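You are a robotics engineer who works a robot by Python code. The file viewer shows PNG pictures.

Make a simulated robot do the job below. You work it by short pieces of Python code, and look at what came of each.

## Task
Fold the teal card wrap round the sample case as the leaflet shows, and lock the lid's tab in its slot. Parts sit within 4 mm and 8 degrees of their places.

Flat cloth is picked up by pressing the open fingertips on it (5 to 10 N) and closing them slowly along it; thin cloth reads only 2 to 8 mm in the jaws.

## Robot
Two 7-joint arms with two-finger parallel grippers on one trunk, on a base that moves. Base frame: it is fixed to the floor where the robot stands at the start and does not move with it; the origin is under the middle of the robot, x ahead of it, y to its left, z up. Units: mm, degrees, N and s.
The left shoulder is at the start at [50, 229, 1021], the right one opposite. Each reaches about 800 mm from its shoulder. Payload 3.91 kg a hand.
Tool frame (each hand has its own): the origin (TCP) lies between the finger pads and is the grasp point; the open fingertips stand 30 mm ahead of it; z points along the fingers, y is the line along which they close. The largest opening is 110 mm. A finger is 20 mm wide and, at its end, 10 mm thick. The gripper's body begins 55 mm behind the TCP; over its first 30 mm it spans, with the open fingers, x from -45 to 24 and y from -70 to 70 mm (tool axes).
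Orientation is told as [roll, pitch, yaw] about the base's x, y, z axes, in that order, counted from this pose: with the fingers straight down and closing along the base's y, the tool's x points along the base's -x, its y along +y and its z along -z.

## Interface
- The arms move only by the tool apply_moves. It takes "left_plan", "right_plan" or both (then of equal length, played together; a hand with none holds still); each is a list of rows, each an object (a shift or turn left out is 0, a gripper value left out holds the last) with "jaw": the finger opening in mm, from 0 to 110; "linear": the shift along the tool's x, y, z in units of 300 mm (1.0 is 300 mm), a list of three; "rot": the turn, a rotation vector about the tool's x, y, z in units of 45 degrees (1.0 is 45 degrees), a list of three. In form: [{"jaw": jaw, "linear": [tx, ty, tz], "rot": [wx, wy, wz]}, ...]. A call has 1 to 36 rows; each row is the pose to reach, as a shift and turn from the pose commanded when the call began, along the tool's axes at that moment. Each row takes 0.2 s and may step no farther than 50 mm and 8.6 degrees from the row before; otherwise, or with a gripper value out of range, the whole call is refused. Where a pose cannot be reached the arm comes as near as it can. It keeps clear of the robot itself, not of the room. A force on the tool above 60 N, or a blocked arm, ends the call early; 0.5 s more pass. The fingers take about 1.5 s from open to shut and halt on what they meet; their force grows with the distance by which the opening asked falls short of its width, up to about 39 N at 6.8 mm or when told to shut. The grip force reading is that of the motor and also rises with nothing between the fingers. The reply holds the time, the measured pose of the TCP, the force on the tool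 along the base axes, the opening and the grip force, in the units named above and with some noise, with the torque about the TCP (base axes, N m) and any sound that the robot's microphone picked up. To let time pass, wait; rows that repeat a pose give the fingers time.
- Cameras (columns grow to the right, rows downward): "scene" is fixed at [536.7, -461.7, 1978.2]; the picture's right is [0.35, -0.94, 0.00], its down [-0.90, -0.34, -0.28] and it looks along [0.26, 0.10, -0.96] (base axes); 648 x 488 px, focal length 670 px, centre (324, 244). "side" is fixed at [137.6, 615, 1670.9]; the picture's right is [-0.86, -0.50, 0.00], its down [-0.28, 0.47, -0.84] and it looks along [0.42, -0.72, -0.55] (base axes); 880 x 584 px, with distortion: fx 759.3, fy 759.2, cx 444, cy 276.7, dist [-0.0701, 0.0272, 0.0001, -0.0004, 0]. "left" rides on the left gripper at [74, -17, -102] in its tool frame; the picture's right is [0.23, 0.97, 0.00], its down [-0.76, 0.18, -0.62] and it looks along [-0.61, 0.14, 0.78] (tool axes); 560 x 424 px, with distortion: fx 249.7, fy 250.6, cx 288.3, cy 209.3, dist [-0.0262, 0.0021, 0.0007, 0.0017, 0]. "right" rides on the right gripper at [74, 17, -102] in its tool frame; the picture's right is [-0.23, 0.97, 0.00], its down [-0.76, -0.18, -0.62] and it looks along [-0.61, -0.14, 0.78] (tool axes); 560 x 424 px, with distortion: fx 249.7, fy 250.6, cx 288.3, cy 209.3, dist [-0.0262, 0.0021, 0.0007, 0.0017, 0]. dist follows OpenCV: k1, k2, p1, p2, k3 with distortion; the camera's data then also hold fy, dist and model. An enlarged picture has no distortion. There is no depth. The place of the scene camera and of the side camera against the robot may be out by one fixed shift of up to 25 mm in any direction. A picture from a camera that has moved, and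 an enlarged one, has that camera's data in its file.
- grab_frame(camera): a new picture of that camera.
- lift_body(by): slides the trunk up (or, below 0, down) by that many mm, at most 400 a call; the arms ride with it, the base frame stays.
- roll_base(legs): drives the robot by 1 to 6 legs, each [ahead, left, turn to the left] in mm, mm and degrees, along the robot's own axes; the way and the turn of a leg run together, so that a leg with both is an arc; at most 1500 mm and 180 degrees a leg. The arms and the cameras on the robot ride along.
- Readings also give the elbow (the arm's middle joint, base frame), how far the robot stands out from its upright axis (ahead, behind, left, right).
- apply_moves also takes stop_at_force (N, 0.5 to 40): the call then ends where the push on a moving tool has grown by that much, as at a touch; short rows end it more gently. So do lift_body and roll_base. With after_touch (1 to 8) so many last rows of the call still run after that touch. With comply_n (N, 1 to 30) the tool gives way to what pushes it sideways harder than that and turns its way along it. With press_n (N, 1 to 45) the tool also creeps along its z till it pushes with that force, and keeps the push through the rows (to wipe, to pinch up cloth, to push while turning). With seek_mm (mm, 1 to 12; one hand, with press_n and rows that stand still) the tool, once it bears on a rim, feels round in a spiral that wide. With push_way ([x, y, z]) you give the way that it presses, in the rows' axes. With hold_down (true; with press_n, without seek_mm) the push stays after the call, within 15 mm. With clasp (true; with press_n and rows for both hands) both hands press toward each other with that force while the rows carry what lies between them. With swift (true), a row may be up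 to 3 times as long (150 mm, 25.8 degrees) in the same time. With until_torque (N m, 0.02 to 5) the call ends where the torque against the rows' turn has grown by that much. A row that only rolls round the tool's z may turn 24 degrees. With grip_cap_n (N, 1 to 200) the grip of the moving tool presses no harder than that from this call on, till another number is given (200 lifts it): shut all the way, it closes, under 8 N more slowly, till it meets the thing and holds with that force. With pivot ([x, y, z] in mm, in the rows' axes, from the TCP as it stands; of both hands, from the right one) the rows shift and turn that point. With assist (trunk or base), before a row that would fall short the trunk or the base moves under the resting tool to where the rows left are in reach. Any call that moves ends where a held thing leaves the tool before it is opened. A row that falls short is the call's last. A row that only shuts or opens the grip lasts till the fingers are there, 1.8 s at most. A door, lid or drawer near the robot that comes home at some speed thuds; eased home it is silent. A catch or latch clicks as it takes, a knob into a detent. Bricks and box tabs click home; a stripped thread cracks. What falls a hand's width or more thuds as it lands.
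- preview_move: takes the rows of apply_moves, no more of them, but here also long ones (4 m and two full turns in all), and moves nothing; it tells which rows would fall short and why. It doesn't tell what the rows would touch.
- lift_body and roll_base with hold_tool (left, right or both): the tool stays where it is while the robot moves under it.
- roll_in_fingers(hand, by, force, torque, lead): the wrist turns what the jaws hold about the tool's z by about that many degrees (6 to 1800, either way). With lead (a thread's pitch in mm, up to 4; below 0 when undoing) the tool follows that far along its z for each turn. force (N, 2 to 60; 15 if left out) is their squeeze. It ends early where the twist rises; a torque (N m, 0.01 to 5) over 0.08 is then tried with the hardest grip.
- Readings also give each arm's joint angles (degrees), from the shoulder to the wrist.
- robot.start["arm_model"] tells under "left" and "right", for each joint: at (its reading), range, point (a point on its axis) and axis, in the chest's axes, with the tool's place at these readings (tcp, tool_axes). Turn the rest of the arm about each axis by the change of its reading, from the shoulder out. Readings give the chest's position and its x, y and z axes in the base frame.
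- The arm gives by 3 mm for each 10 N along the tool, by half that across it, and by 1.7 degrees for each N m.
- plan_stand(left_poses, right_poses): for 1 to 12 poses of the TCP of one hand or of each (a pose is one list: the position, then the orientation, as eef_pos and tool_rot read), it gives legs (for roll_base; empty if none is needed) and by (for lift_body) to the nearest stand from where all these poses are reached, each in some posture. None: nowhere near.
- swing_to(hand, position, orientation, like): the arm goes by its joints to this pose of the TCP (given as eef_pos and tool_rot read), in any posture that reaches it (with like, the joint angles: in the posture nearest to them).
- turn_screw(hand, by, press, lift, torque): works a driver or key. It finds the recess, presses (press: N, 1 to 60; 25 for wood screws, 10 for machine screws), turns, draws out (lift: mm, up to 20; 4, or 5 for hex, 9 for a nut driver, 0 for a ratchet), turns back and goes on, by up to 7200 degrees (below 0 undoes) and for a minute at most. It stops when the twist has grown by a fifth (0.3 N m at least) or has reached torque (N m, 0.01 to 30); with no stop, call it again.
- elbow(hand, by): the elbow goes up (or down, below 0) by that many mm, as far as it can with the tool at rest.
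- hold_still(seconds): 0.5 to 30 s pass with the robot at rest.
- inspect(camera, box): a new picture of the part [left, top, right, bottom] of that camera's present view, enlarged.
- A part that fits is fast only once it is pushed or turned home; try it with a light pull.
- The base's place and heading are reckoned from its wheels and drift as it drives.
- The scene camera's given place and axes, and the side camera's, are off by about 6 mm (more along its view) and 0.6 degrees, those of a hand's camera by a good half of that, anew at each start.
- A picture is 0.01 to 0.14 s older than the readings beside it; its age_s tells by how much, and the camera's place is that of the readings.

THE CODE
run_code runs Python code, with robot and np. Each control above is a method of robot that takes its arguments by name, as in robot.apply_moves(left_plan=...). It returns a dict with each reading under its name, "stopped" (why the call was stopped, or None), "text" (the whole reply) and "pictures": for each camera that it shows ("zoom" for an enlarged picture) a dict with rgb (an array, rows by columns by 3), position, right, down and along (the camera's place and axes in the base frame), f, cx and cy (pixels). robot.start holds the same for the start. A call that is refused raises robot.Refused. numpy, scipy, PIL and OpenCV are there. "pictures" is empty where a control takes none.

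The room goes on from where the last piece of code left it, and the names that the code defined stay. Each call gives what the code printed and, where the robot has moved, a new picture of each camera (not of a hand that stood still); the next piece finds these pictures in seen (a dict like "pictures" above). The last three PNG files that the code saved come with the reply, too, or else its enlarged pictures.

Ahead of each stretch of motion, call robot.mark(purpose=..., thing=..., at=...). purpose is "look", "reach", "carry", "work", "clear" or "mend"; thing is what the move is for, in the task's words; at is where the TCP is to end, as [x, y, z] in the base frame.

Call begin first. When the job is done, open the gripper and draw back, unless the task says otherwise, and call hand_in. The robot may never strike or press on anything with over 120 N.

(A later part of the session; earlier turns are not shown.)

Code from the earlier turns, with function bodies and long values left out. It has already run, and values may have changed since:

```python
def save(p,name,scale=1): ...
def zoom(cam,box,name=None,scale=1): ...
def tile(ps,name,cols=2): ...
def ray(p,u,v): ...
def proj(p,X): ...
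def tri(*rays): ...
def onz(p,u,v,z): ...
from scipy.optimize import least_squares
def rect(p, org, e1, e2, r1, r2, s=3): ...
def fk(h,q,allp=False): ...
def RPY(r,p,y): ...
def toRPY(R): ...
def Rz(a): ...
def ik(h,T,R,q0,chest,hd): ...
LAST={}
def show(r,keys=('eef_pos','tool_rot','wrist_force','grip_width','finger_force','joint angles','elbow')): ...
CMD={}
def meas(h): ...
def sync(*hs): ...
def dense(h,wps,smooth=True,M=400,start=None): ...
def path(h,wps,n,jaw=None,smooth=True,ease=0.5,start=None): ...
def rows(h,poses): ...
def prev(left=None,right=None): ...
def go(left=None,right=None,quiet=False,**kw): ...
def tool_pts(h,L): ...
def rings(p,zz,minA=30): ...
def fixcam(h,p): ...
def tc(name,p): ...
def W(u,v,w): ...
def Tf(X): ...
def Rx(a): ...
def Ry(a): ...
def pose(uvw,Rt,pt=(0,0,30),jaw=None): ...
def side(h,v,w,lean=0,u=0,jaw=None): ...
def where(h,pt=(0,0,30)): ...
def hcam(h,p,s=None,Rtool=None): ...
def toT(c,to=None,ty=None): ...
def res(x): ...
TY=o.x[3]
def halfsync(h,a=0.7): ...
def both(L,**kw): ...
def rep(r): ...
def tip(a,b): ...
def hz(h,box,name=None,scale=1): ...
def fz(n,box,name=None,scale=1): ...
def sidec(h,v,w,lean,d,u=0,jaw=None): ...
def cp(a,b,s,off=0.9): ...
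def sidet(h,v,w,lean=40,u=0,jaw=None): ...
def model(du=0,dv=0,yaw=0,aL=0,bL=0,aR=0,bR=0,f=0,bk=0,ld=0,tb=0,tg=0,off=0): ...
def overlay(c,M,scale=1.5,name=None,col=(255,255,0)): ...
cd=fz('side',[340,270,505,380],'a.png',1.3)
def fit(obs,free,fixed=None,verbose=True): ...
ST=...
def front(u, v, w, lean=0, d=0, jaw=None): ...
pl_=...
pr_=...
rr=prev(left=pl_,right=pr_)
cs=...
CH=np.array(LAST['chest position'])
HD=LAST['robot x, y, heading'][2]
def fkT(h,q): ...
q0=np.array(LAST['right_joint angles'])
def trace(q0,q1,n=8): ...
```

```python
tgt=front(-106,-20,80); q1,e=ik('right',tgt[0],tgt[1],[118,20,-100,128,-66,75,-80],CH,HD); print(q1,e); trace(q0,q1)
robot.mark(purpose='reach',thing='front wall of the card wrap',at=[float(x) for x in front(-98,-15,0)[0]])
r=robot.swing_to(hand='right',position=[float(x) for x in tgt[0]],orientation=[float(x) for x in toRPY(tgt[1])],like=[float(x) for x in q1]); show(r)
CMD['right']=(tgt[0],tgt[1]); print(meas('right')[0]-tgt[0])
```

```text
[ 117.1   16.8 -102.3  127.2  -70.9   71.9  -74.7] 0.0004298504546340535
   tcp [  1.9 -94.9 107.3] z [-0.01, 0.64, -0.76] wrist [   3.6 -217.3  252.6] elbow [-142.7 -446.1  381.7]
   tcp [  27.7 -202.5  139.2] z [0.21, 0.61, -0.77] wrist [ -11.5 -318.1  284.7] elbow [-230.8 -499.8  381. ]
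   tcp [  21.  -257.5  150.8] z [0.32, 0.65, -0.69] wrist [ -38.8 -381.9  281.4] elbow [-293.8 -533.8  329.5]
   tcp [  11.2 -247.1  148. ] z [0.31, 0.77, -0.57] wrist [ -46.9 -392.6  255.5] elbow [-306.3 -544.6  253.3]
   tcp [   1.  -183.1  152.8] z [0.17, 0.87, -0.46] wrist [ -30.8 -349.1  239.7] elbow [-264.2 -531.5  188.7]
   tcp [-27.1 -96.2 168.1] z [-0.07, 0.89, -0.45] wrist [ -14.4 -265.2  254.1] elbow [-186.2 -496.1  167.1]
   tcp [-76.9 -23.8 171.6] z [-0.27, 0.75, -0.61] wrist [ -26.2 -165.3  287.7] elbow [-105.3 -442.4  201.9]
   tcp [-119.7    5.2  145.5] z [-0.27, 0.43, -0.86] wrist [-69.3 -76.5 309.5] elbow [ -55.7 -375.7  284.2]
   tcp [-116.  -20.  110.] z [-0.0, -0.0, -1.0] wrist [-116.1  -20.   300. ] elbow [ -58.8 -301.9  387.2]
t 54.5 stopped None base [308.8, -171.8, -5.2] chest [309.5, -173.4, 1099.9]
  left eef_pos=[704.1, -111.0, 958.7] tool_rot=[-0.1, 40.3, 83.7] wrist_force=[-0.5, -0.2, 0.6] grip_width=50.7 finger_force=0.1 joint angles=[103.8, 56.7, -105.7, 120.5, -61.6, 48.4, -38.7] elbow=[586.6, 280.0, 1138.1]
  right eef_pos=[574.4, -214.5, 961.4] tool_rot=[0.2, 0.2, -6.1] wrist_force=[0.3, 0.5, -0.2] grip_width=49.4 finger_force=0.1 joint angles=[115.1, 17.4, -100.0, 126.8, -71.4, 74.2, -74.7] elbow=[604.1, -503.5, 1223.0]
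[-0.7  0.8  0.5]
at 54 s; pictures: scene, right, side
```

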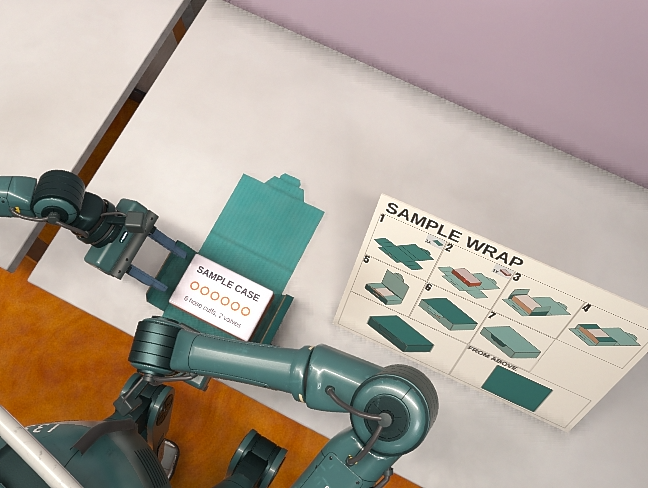

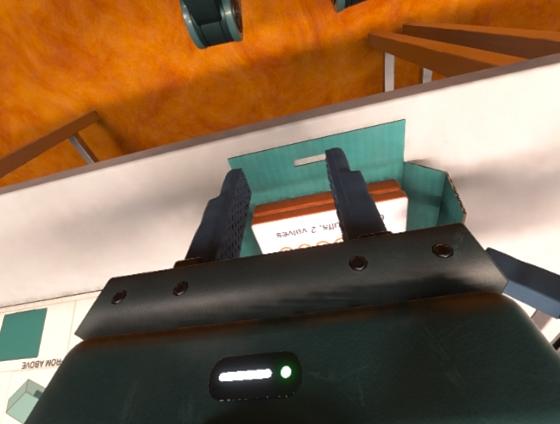

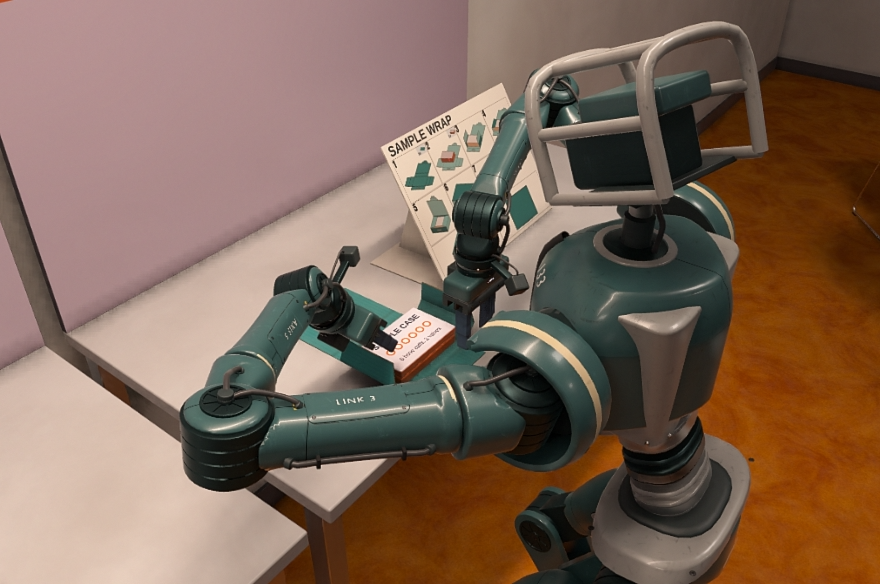

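```python
pl_=path('left',[sidet('left',57,62,40,8)[:2],sidet('left',45,41,40,12)[:2]],5,ease=0.2)+[sidet('left',45,w,40,12) for w in (37.5,35,33.3,32.5)]
pr_=path('right',[front(-103,-15,20)[:2],front(-101.5,-15,1.0)[:2]],9,ease=0.8)
rr=prev(left=pl_,right=pr_)
def fing(h,M):
    j=LAST[h+'_grip_width']/2+1
    for s in (1,-1): M['f%s%d'%(h,s)]=np.array([where(h,(x,s*j,z)) for x,z in ((10,0),(10,30),(-10,30),(-10,0))])
    return M
if 'every row' in rr['text']:
    r=go(left=pl_,right=pr_,quiet=True); rep(r)
    cr=hz('right',[130,60,490,330]); M=fing('right',model(**ST,off=0.9))
    overlay(cr,M,2.2,'a.png')
    cl=hz('left',[280,0,500,165]); overlay(cl,M,2,'b.png')
```

```text
preview: every row is in reach
  err left [-0.2  0.3  4.1] [-0.8  0.  -0.1]
  err right [ 0.   0.7 -0.1] [-0.1  0.  -0.1]
left edge [11.7 29.8 49.9] F [-1.0, 1.9, 9.4] mean None M [-0.07, 0.12, -0.03] jaw 50.4
right edge [-121.6  -14.3    0.9] F [0.7, 0.1, -1.2] mean None M [0.02, -0.01, 0.0] jaw 49.4
t 56.6 None []
at 57 s; pictures: scene, right, left, side, a.png, b.png
```

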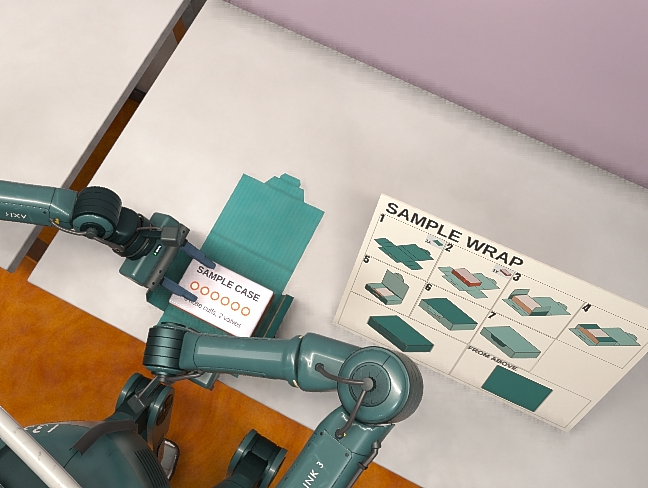

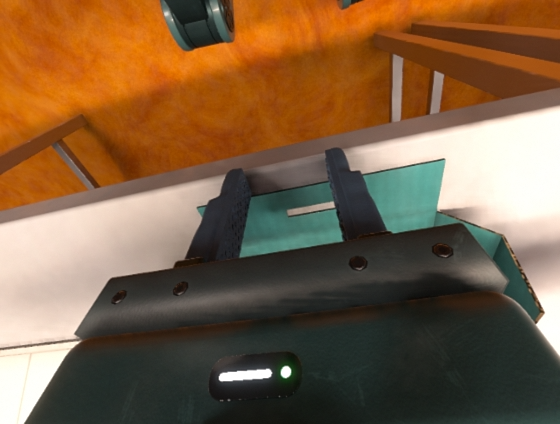

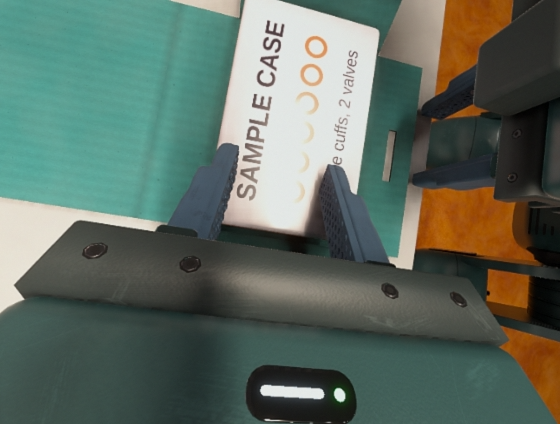

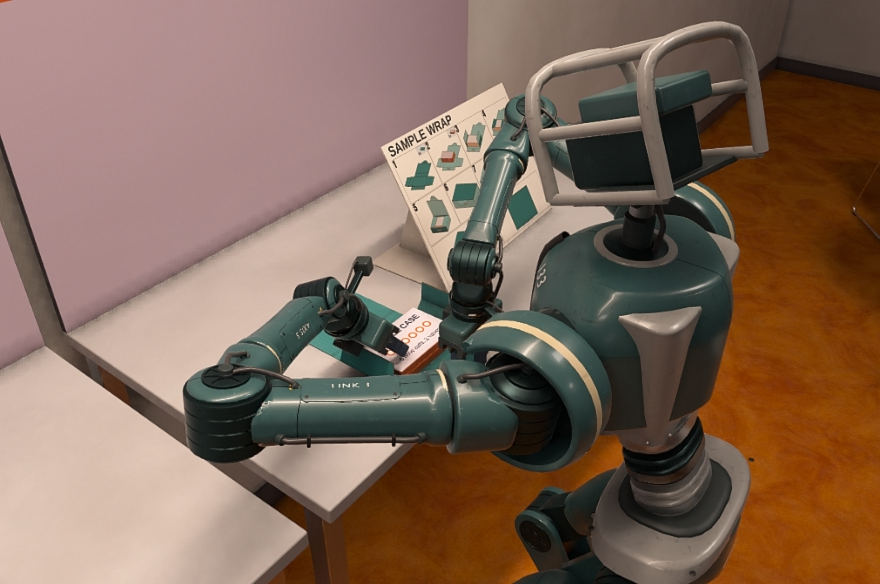

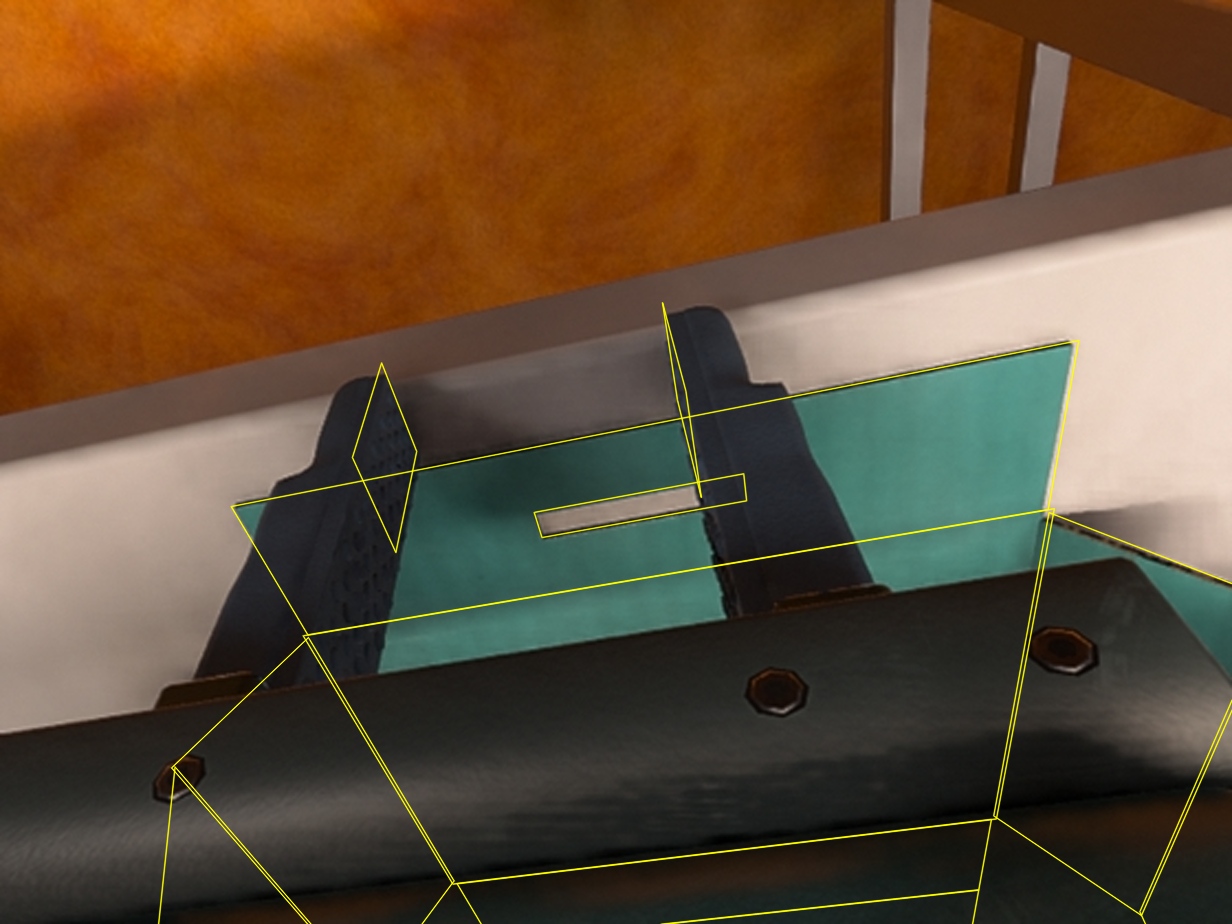

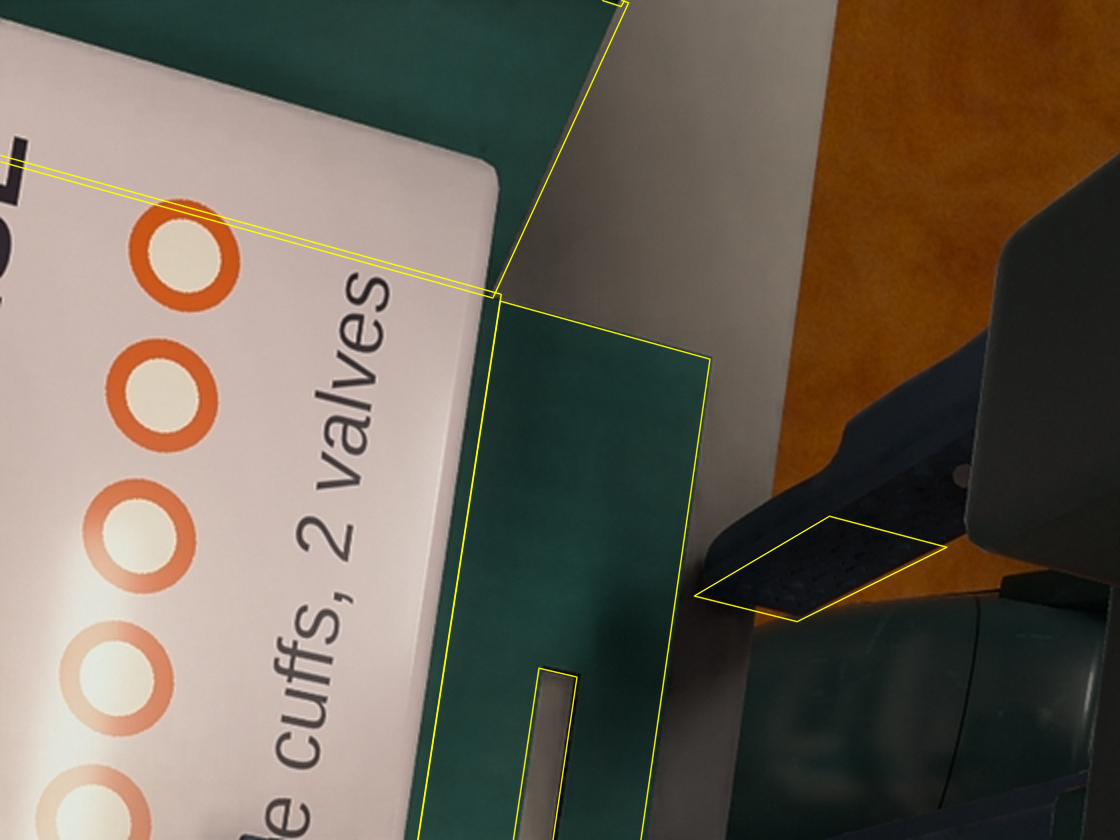

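```python
robot.mark(purpose='work',thing='front wall of the card wrap',at=[float(x) for x in front(-47,-15,30,22)[0]])
r=go(left=[sidet('left',45,w,40,12) for w in (31.5,31,31)],right=[front(u,-15,w,-0.5) for u,w in ((-100,-0.1),(-98,-0.2),(-95.9,-0.2))],quiet=True); rep(r)
UF=-58.4
if r['right_wrist_force'][0]<-3:
    pr_=[front(UF-37.5*np.cos(np.radians(t)),-15,-0.2+37.5*np.sin(np.radians(t)),-0.5+10*(t/40)**1.5) for t in (2,5,10,16,22,28,34,40)]
    r=go(right=pr_,quiet=True); rep(r)
cr=hz('right',[130,60,490,330]); M=model(**ST,f=40,off=0); overlay(cr,M,2,'a.png')
cl=hz('left',[280,20,520,200]); overlay(cl,M,2,'b.png');
```

```text
err left [-0.1  0.3  5.6] [-0.7  0.1 -0.1]
  err right [-1.9 -0.3  0.6] [-0.3  0.2  0.2]
left edge [11.8 29.8 49.8] F [0.1, 1.6, 9.7] mean None M [-0.07, -0.06, -0.05] jaw 50.4
right edge [-117.9  -15.7    0.6] F [-3.7, -0.1, 0.2] mean None M [0.01, 0.1, 0.07] jaw 49.4
t 57.6 None []
  err right [-0.5  0.6  0.5] [ 0.1 -0.   0.1]
left edge [11.9 29.7 49.8] F [-0.8, 2.1, 11.3] mean None M [-0.11, 0.08, 0.03] jaw 50.4
right edge [-107.4  -14.4   21.1] F [0.4, 0.2, -0.4] mean None M [-0.01, 0.0, 0.01] jaw 49.4
t 59.6 None []
at 60 s; pictures: scene, right, side, a.png, b.png
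```

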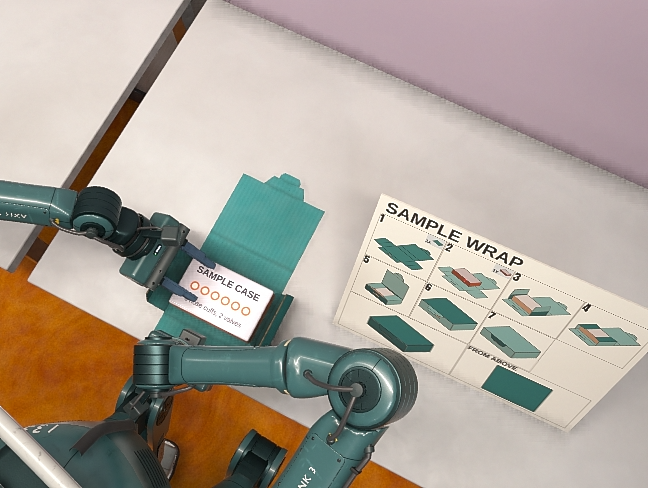

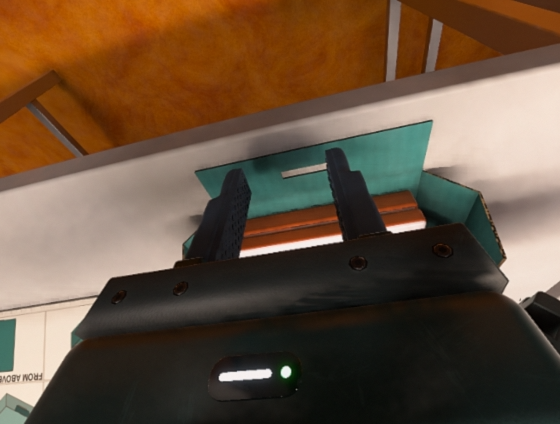

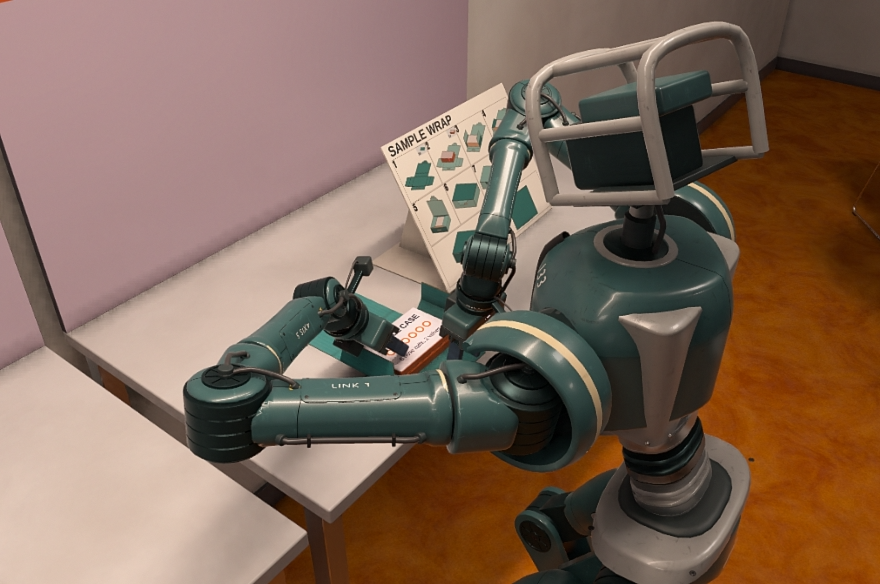

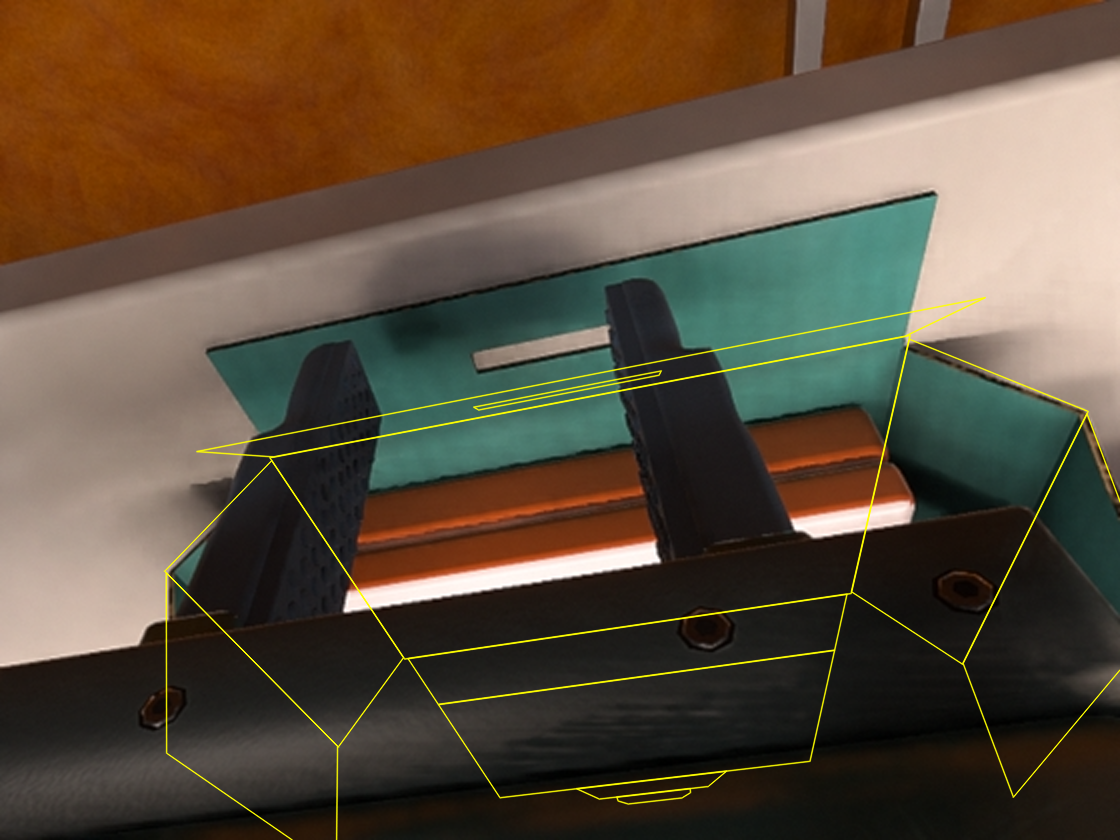

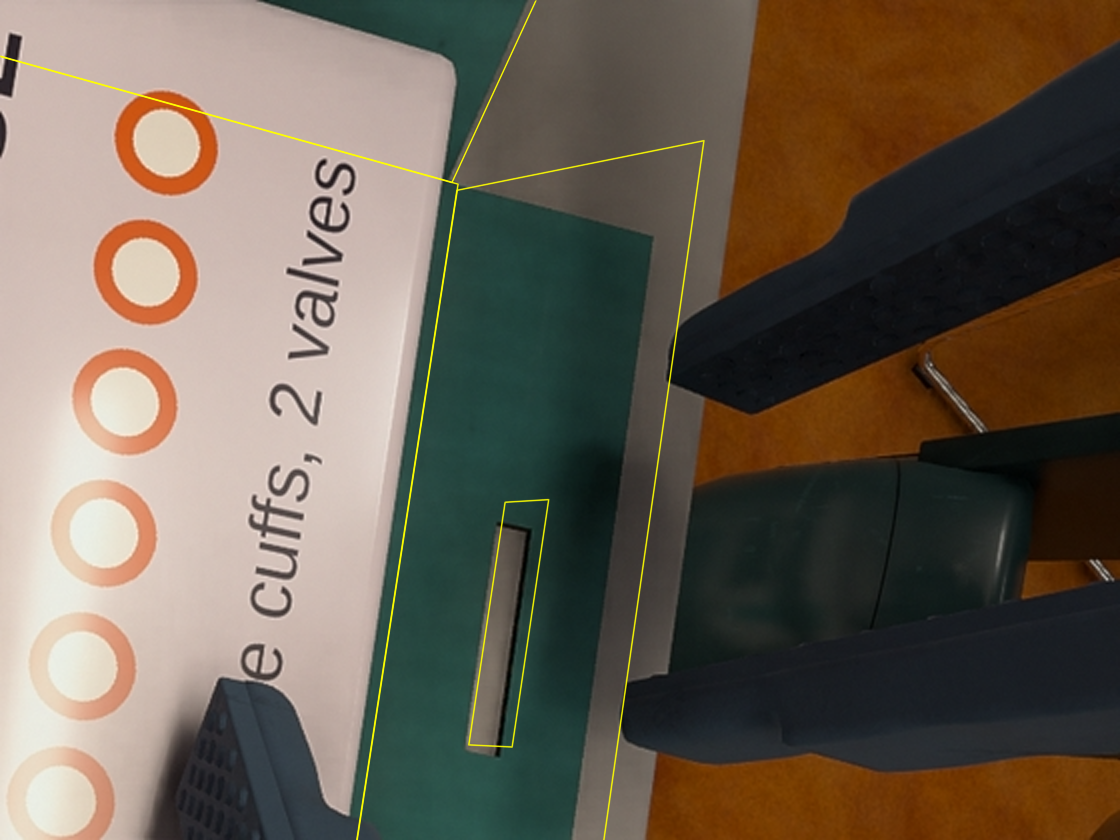

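```python
def frontt(u,v,w,lean=0,jaw=None): return pose((u,v,w),Ry(-lean)@RPY(0,0,0),(10,0,30),jaw)
DR=26
pr_=[frontt(u,-15,w,6) for u,w in ((-100,19),(-88,14),(-78,8),(-75,3),(-75,0.4))]
pl_=[sidet('left',45,w,40,12) for w in (32,34,36.5,38.5,39.5)]
pr2=[frontt(-75-DR*f,-15,0.4,6) for f in (0.08,0.25,0.5,0.75,0.92,1)]
pl2=[sidet('left',45,39.5,40,12-DR*f) for f in (0.08,0.25,0.5,0.75,0.92,1)]
rr=prev(left=pl_+pl2+pl2[-1:]*2,right=pr_+pr2+[front(-129,-15,8,3),front(-127,-15,-9,3)])
if 'every row' in rr['text']:
    robot.mark(purpose='mend',thing='card wrap',at=[float(x) for x in pr2[-1][0]])
    r=go(left=pl_,right=pr_,quiet=True); rep(r)
    if r['right_wrist_force'][2]>2.5:
        r=go(left=pl2,right=pr2,quiet=True); rep(r)
cs=fz('scene',[135,175,335,375]); cd=fz('side',[280,275,500,420]); M=model(**{**ST,'du':1.1-DR},off=0.9); overlay(cs,M,1.8,'a.png'); overlay(cd,M,1.4,'b.png');
```

```text
preview: every row is in reach
  err left [0.9 0.8 0.5] [-0.2  0.2 -0.2]
  err right [-0.1  0.   0.4] [-0.1  0.   0.2]
left edge [12.6 30.6 53. ] F [-0.5, 1.3, -0.3] mean None M [0.03, 0.0, 0.04] jaw 50.6
right edge [-75.2 -15.    0.8] F [-0.6, -0.3, 2.4] mean None M [-0.01, 0.04, 0.0] jaw 49.4
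t 60.8 None []
at 61 s; pictures: scene, right, left, side, a.png, b.png
```

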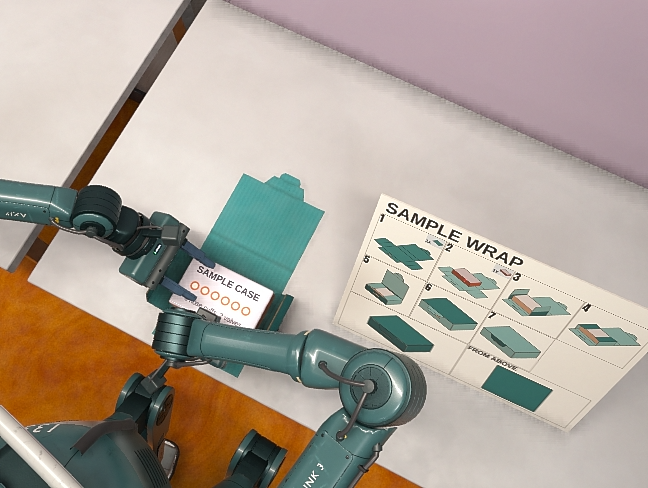

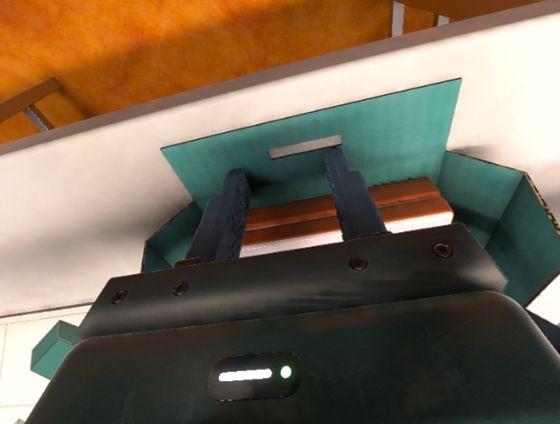

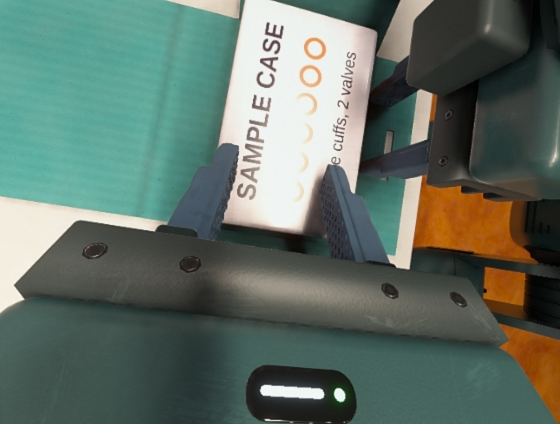

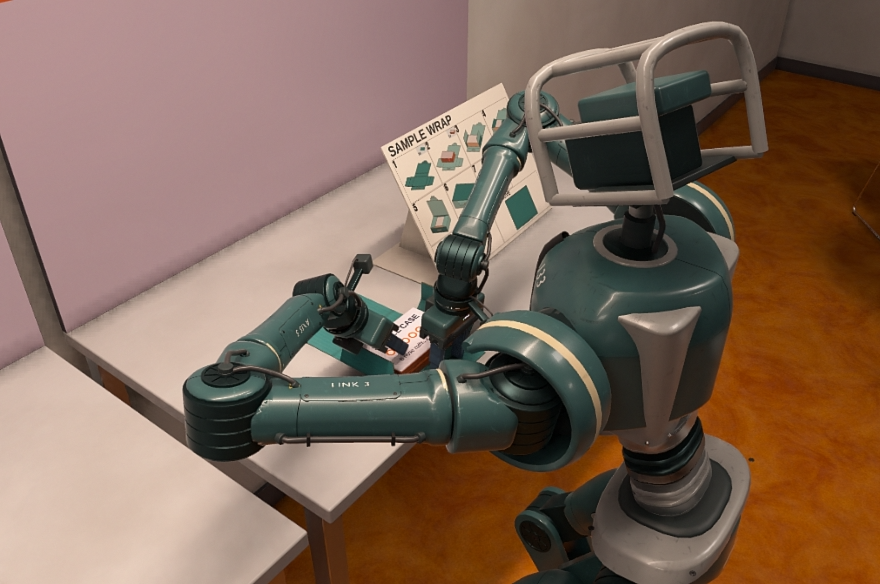

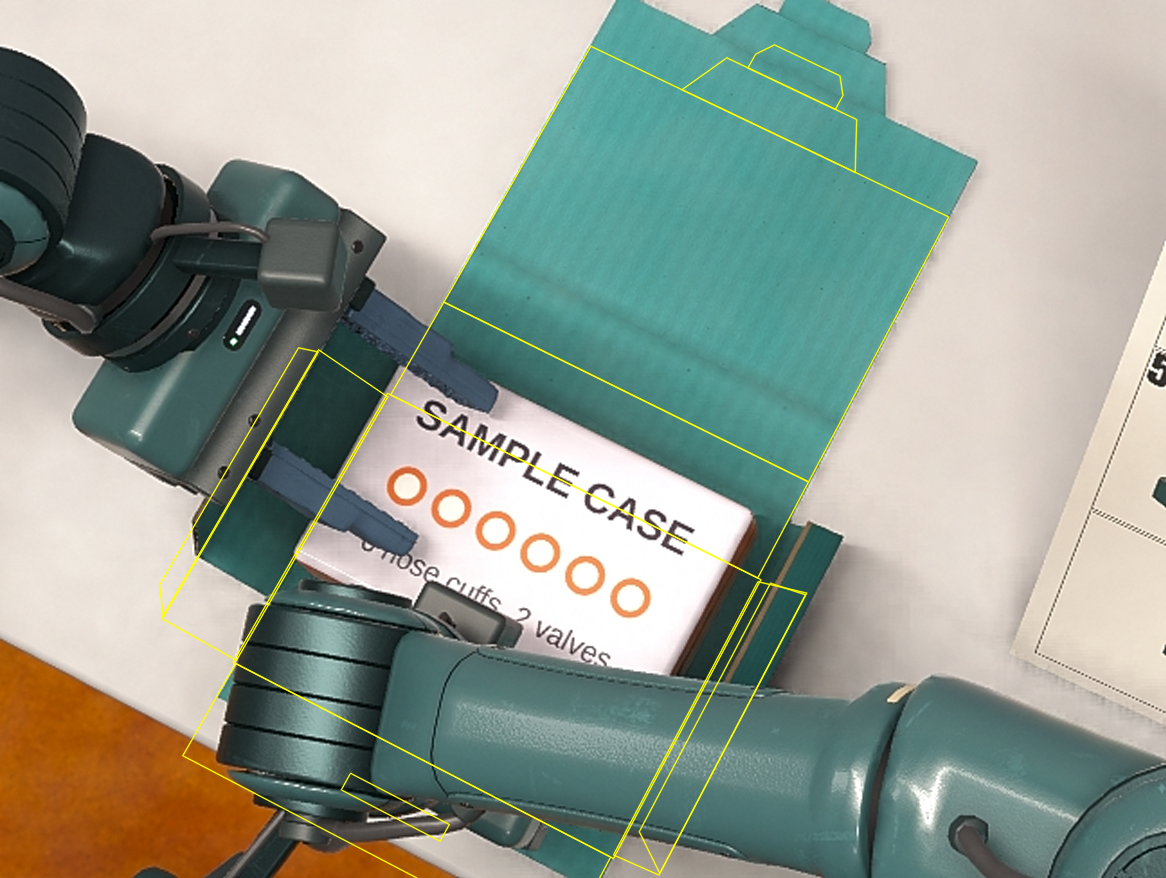

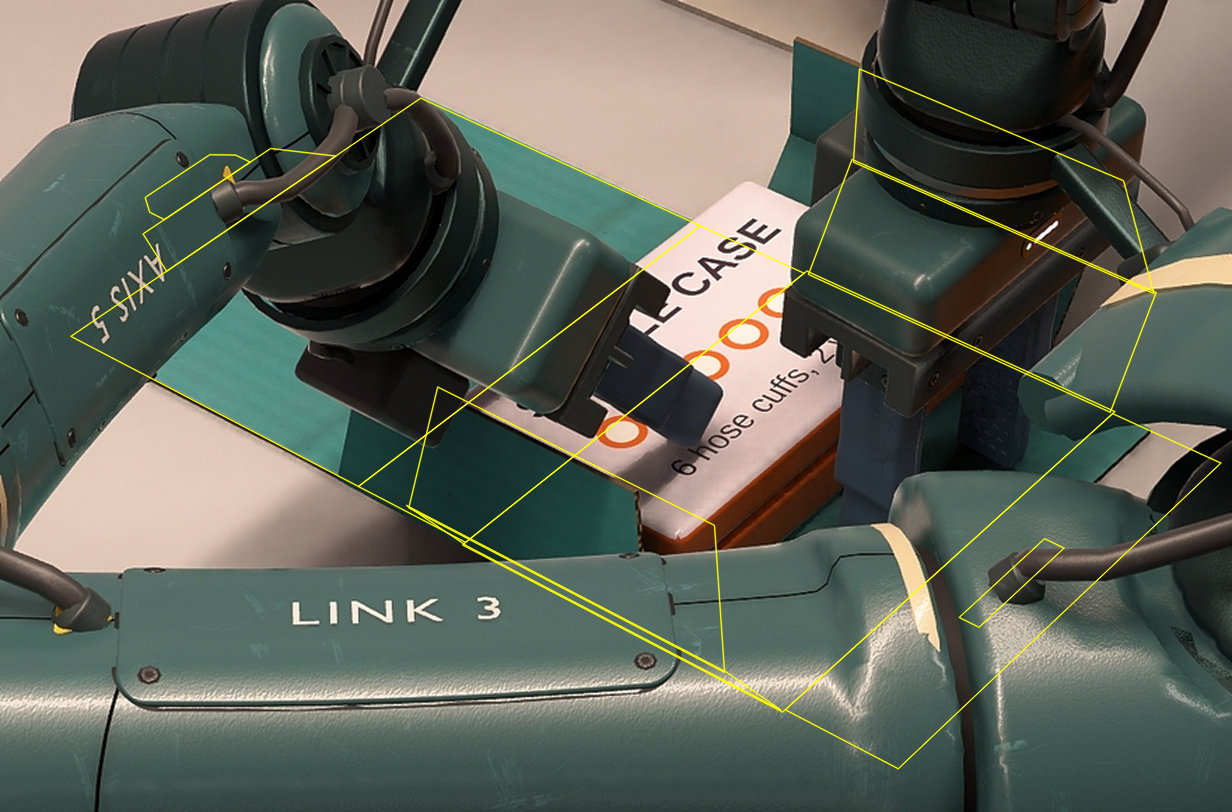

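```python
pr2=[frontt(-75-DR*f,-15,-1.2,6) for f in (0,0.08,0.25,0.5,0.75,0.92,1)]
pl2=[sidet('left',45,39.5,40,12-DR*f) for f in (0,0.08,0.25,0.5,0.75,0.92,1)]
r=go(left=pl2,right=pr2,quiet=True); rep(r)
cs=fz('scene',[135,175,335,375]); M=model(**{**ST,'du':1.1-DR},off=0.9); overlay(cs,M,1.8,'a.png')
cr=hz('right',[130,30,490,300]); overlay(cr,M,2,'b.png');
```

```text
err left [0.3 0.9 0.6] [-0.3  0.3 -0.2]
  err right [ 1.2 -0.7  1.7] [-0.4 -0.4  0.2]
left edge [-13.9  30.5  53.1] F [-0.6, -0.1, 1.1] mean None M [-0.02, 0.01, -0.01] jaw 50.6
right edge [-99.5 -15.8   0.4] F [3.3, -0.9, 6.2] mean None M [-0.13, -0.07, 0.02] jaw 49.7
t 62.5 None []
at 63 s; pictures: scene, right, left, side, a.png, b.png
```

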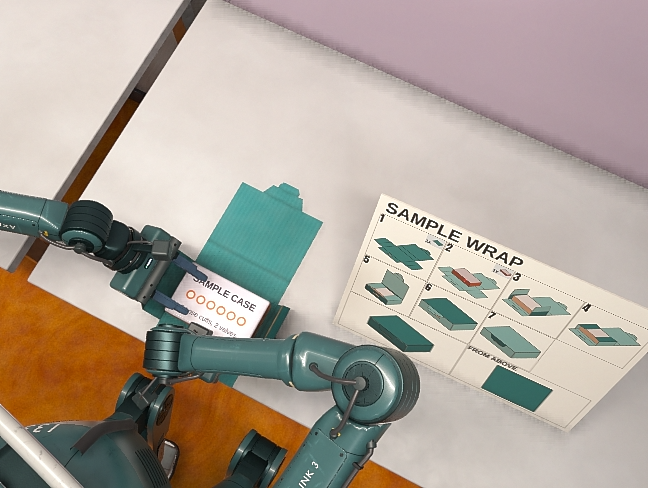

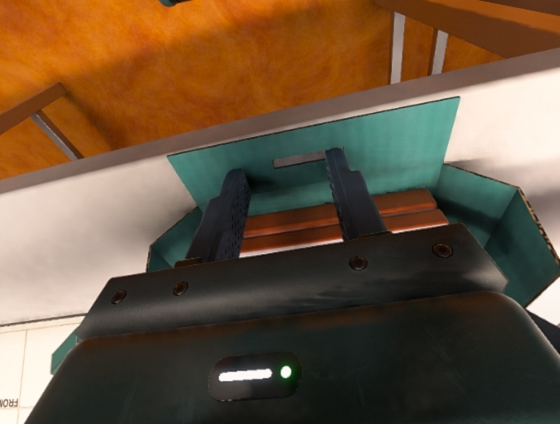

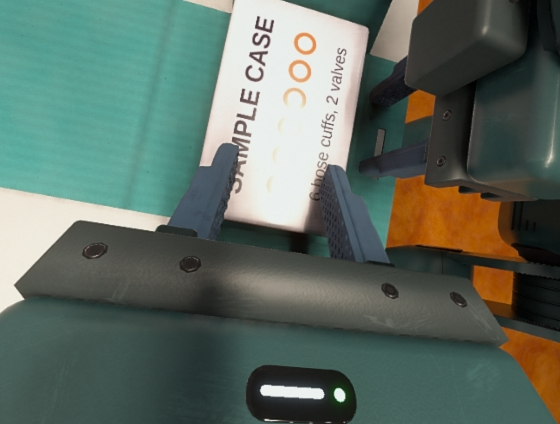

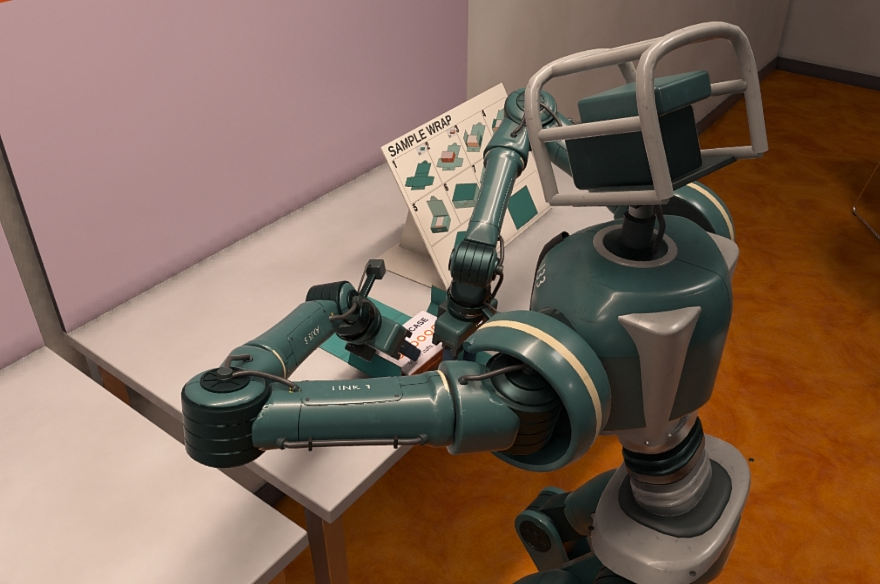

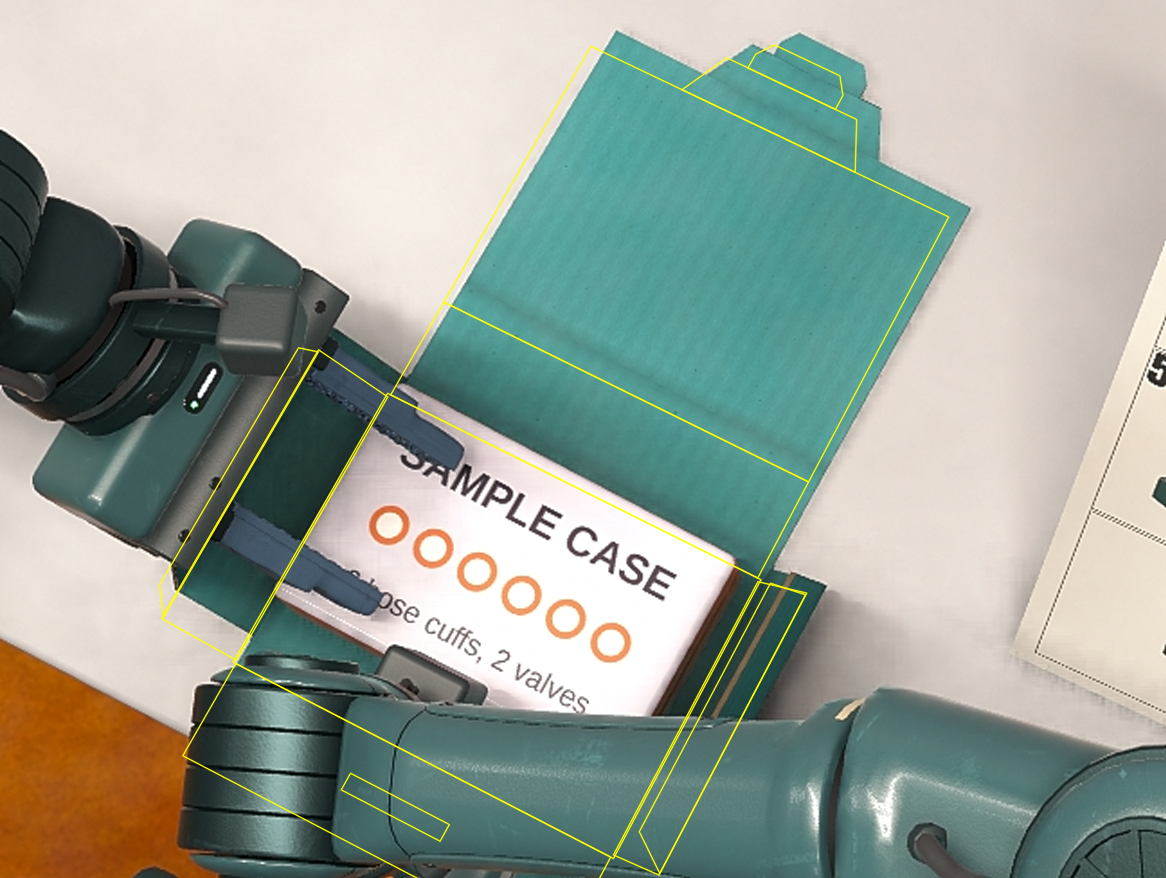

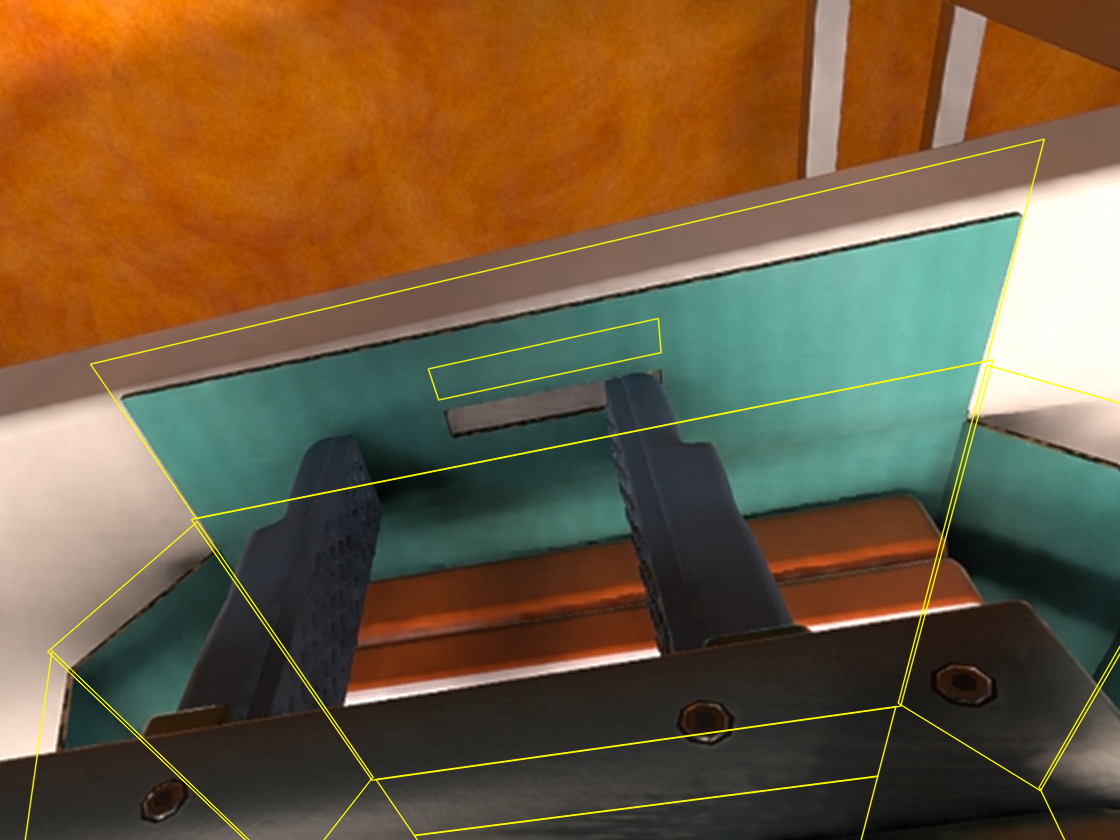

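```python
ST=fit([(cs,1.8,'lid',1,(617,31)),(cs,1.8,'lid',2,(971,208)),(cr,2,'front',1,(1022,216)),(cr,2,'front',2,(122,400))],dict(du=-17,dv=0,yaw=0),{**ST,'off':0.9}); ST.pop('off')
pr2=[frontt(-101-13*f,-15,-1.2,6) for f in (0.15,0.5,0.85,1)]
pl2=[sidet('left',45,39.5,40,-14-3*f) for f in (0.15,0.5,0.85,1)]
robot.mark(purpose='mend',thing='card wrap',at=[float(x) for x in pr2[-1][0]])
r=go(left=pl2,right=pr2,quiet=True); rep(r)
cs=fz('scene',[135,175,335,375],'a.png',1.8)
cr=hz('right',[130,30,490,300],'b.png',2)
```

```text
{'du': -15.2, 'dv': -1.1, 'yaw': -1.1} res [ 0.3 -0.6  0.3 -0.5  0.8 -0.5 -1.   0. ]
  err left [1.5 0.7 1.4] [-0.3  0.2 -0.1]
  err right [ 1.7 -0.2  2.4] [-0.4 -0.4  0.2]
left edge [-15.7  30.5  53.9] F [0.2, -0.2, -0.3] mean None M [0.0, 0.0, 0.02] jaw 50.6
right edge [-112.   -15.2    1.1] F [3.4, -1.1, 7.1] mean None M [-0.18, -0.03, 0.11] jaw 49.9
t 63.7 None []
at 64 s; pictures: scene, right, left, side, a.png, b.png
```

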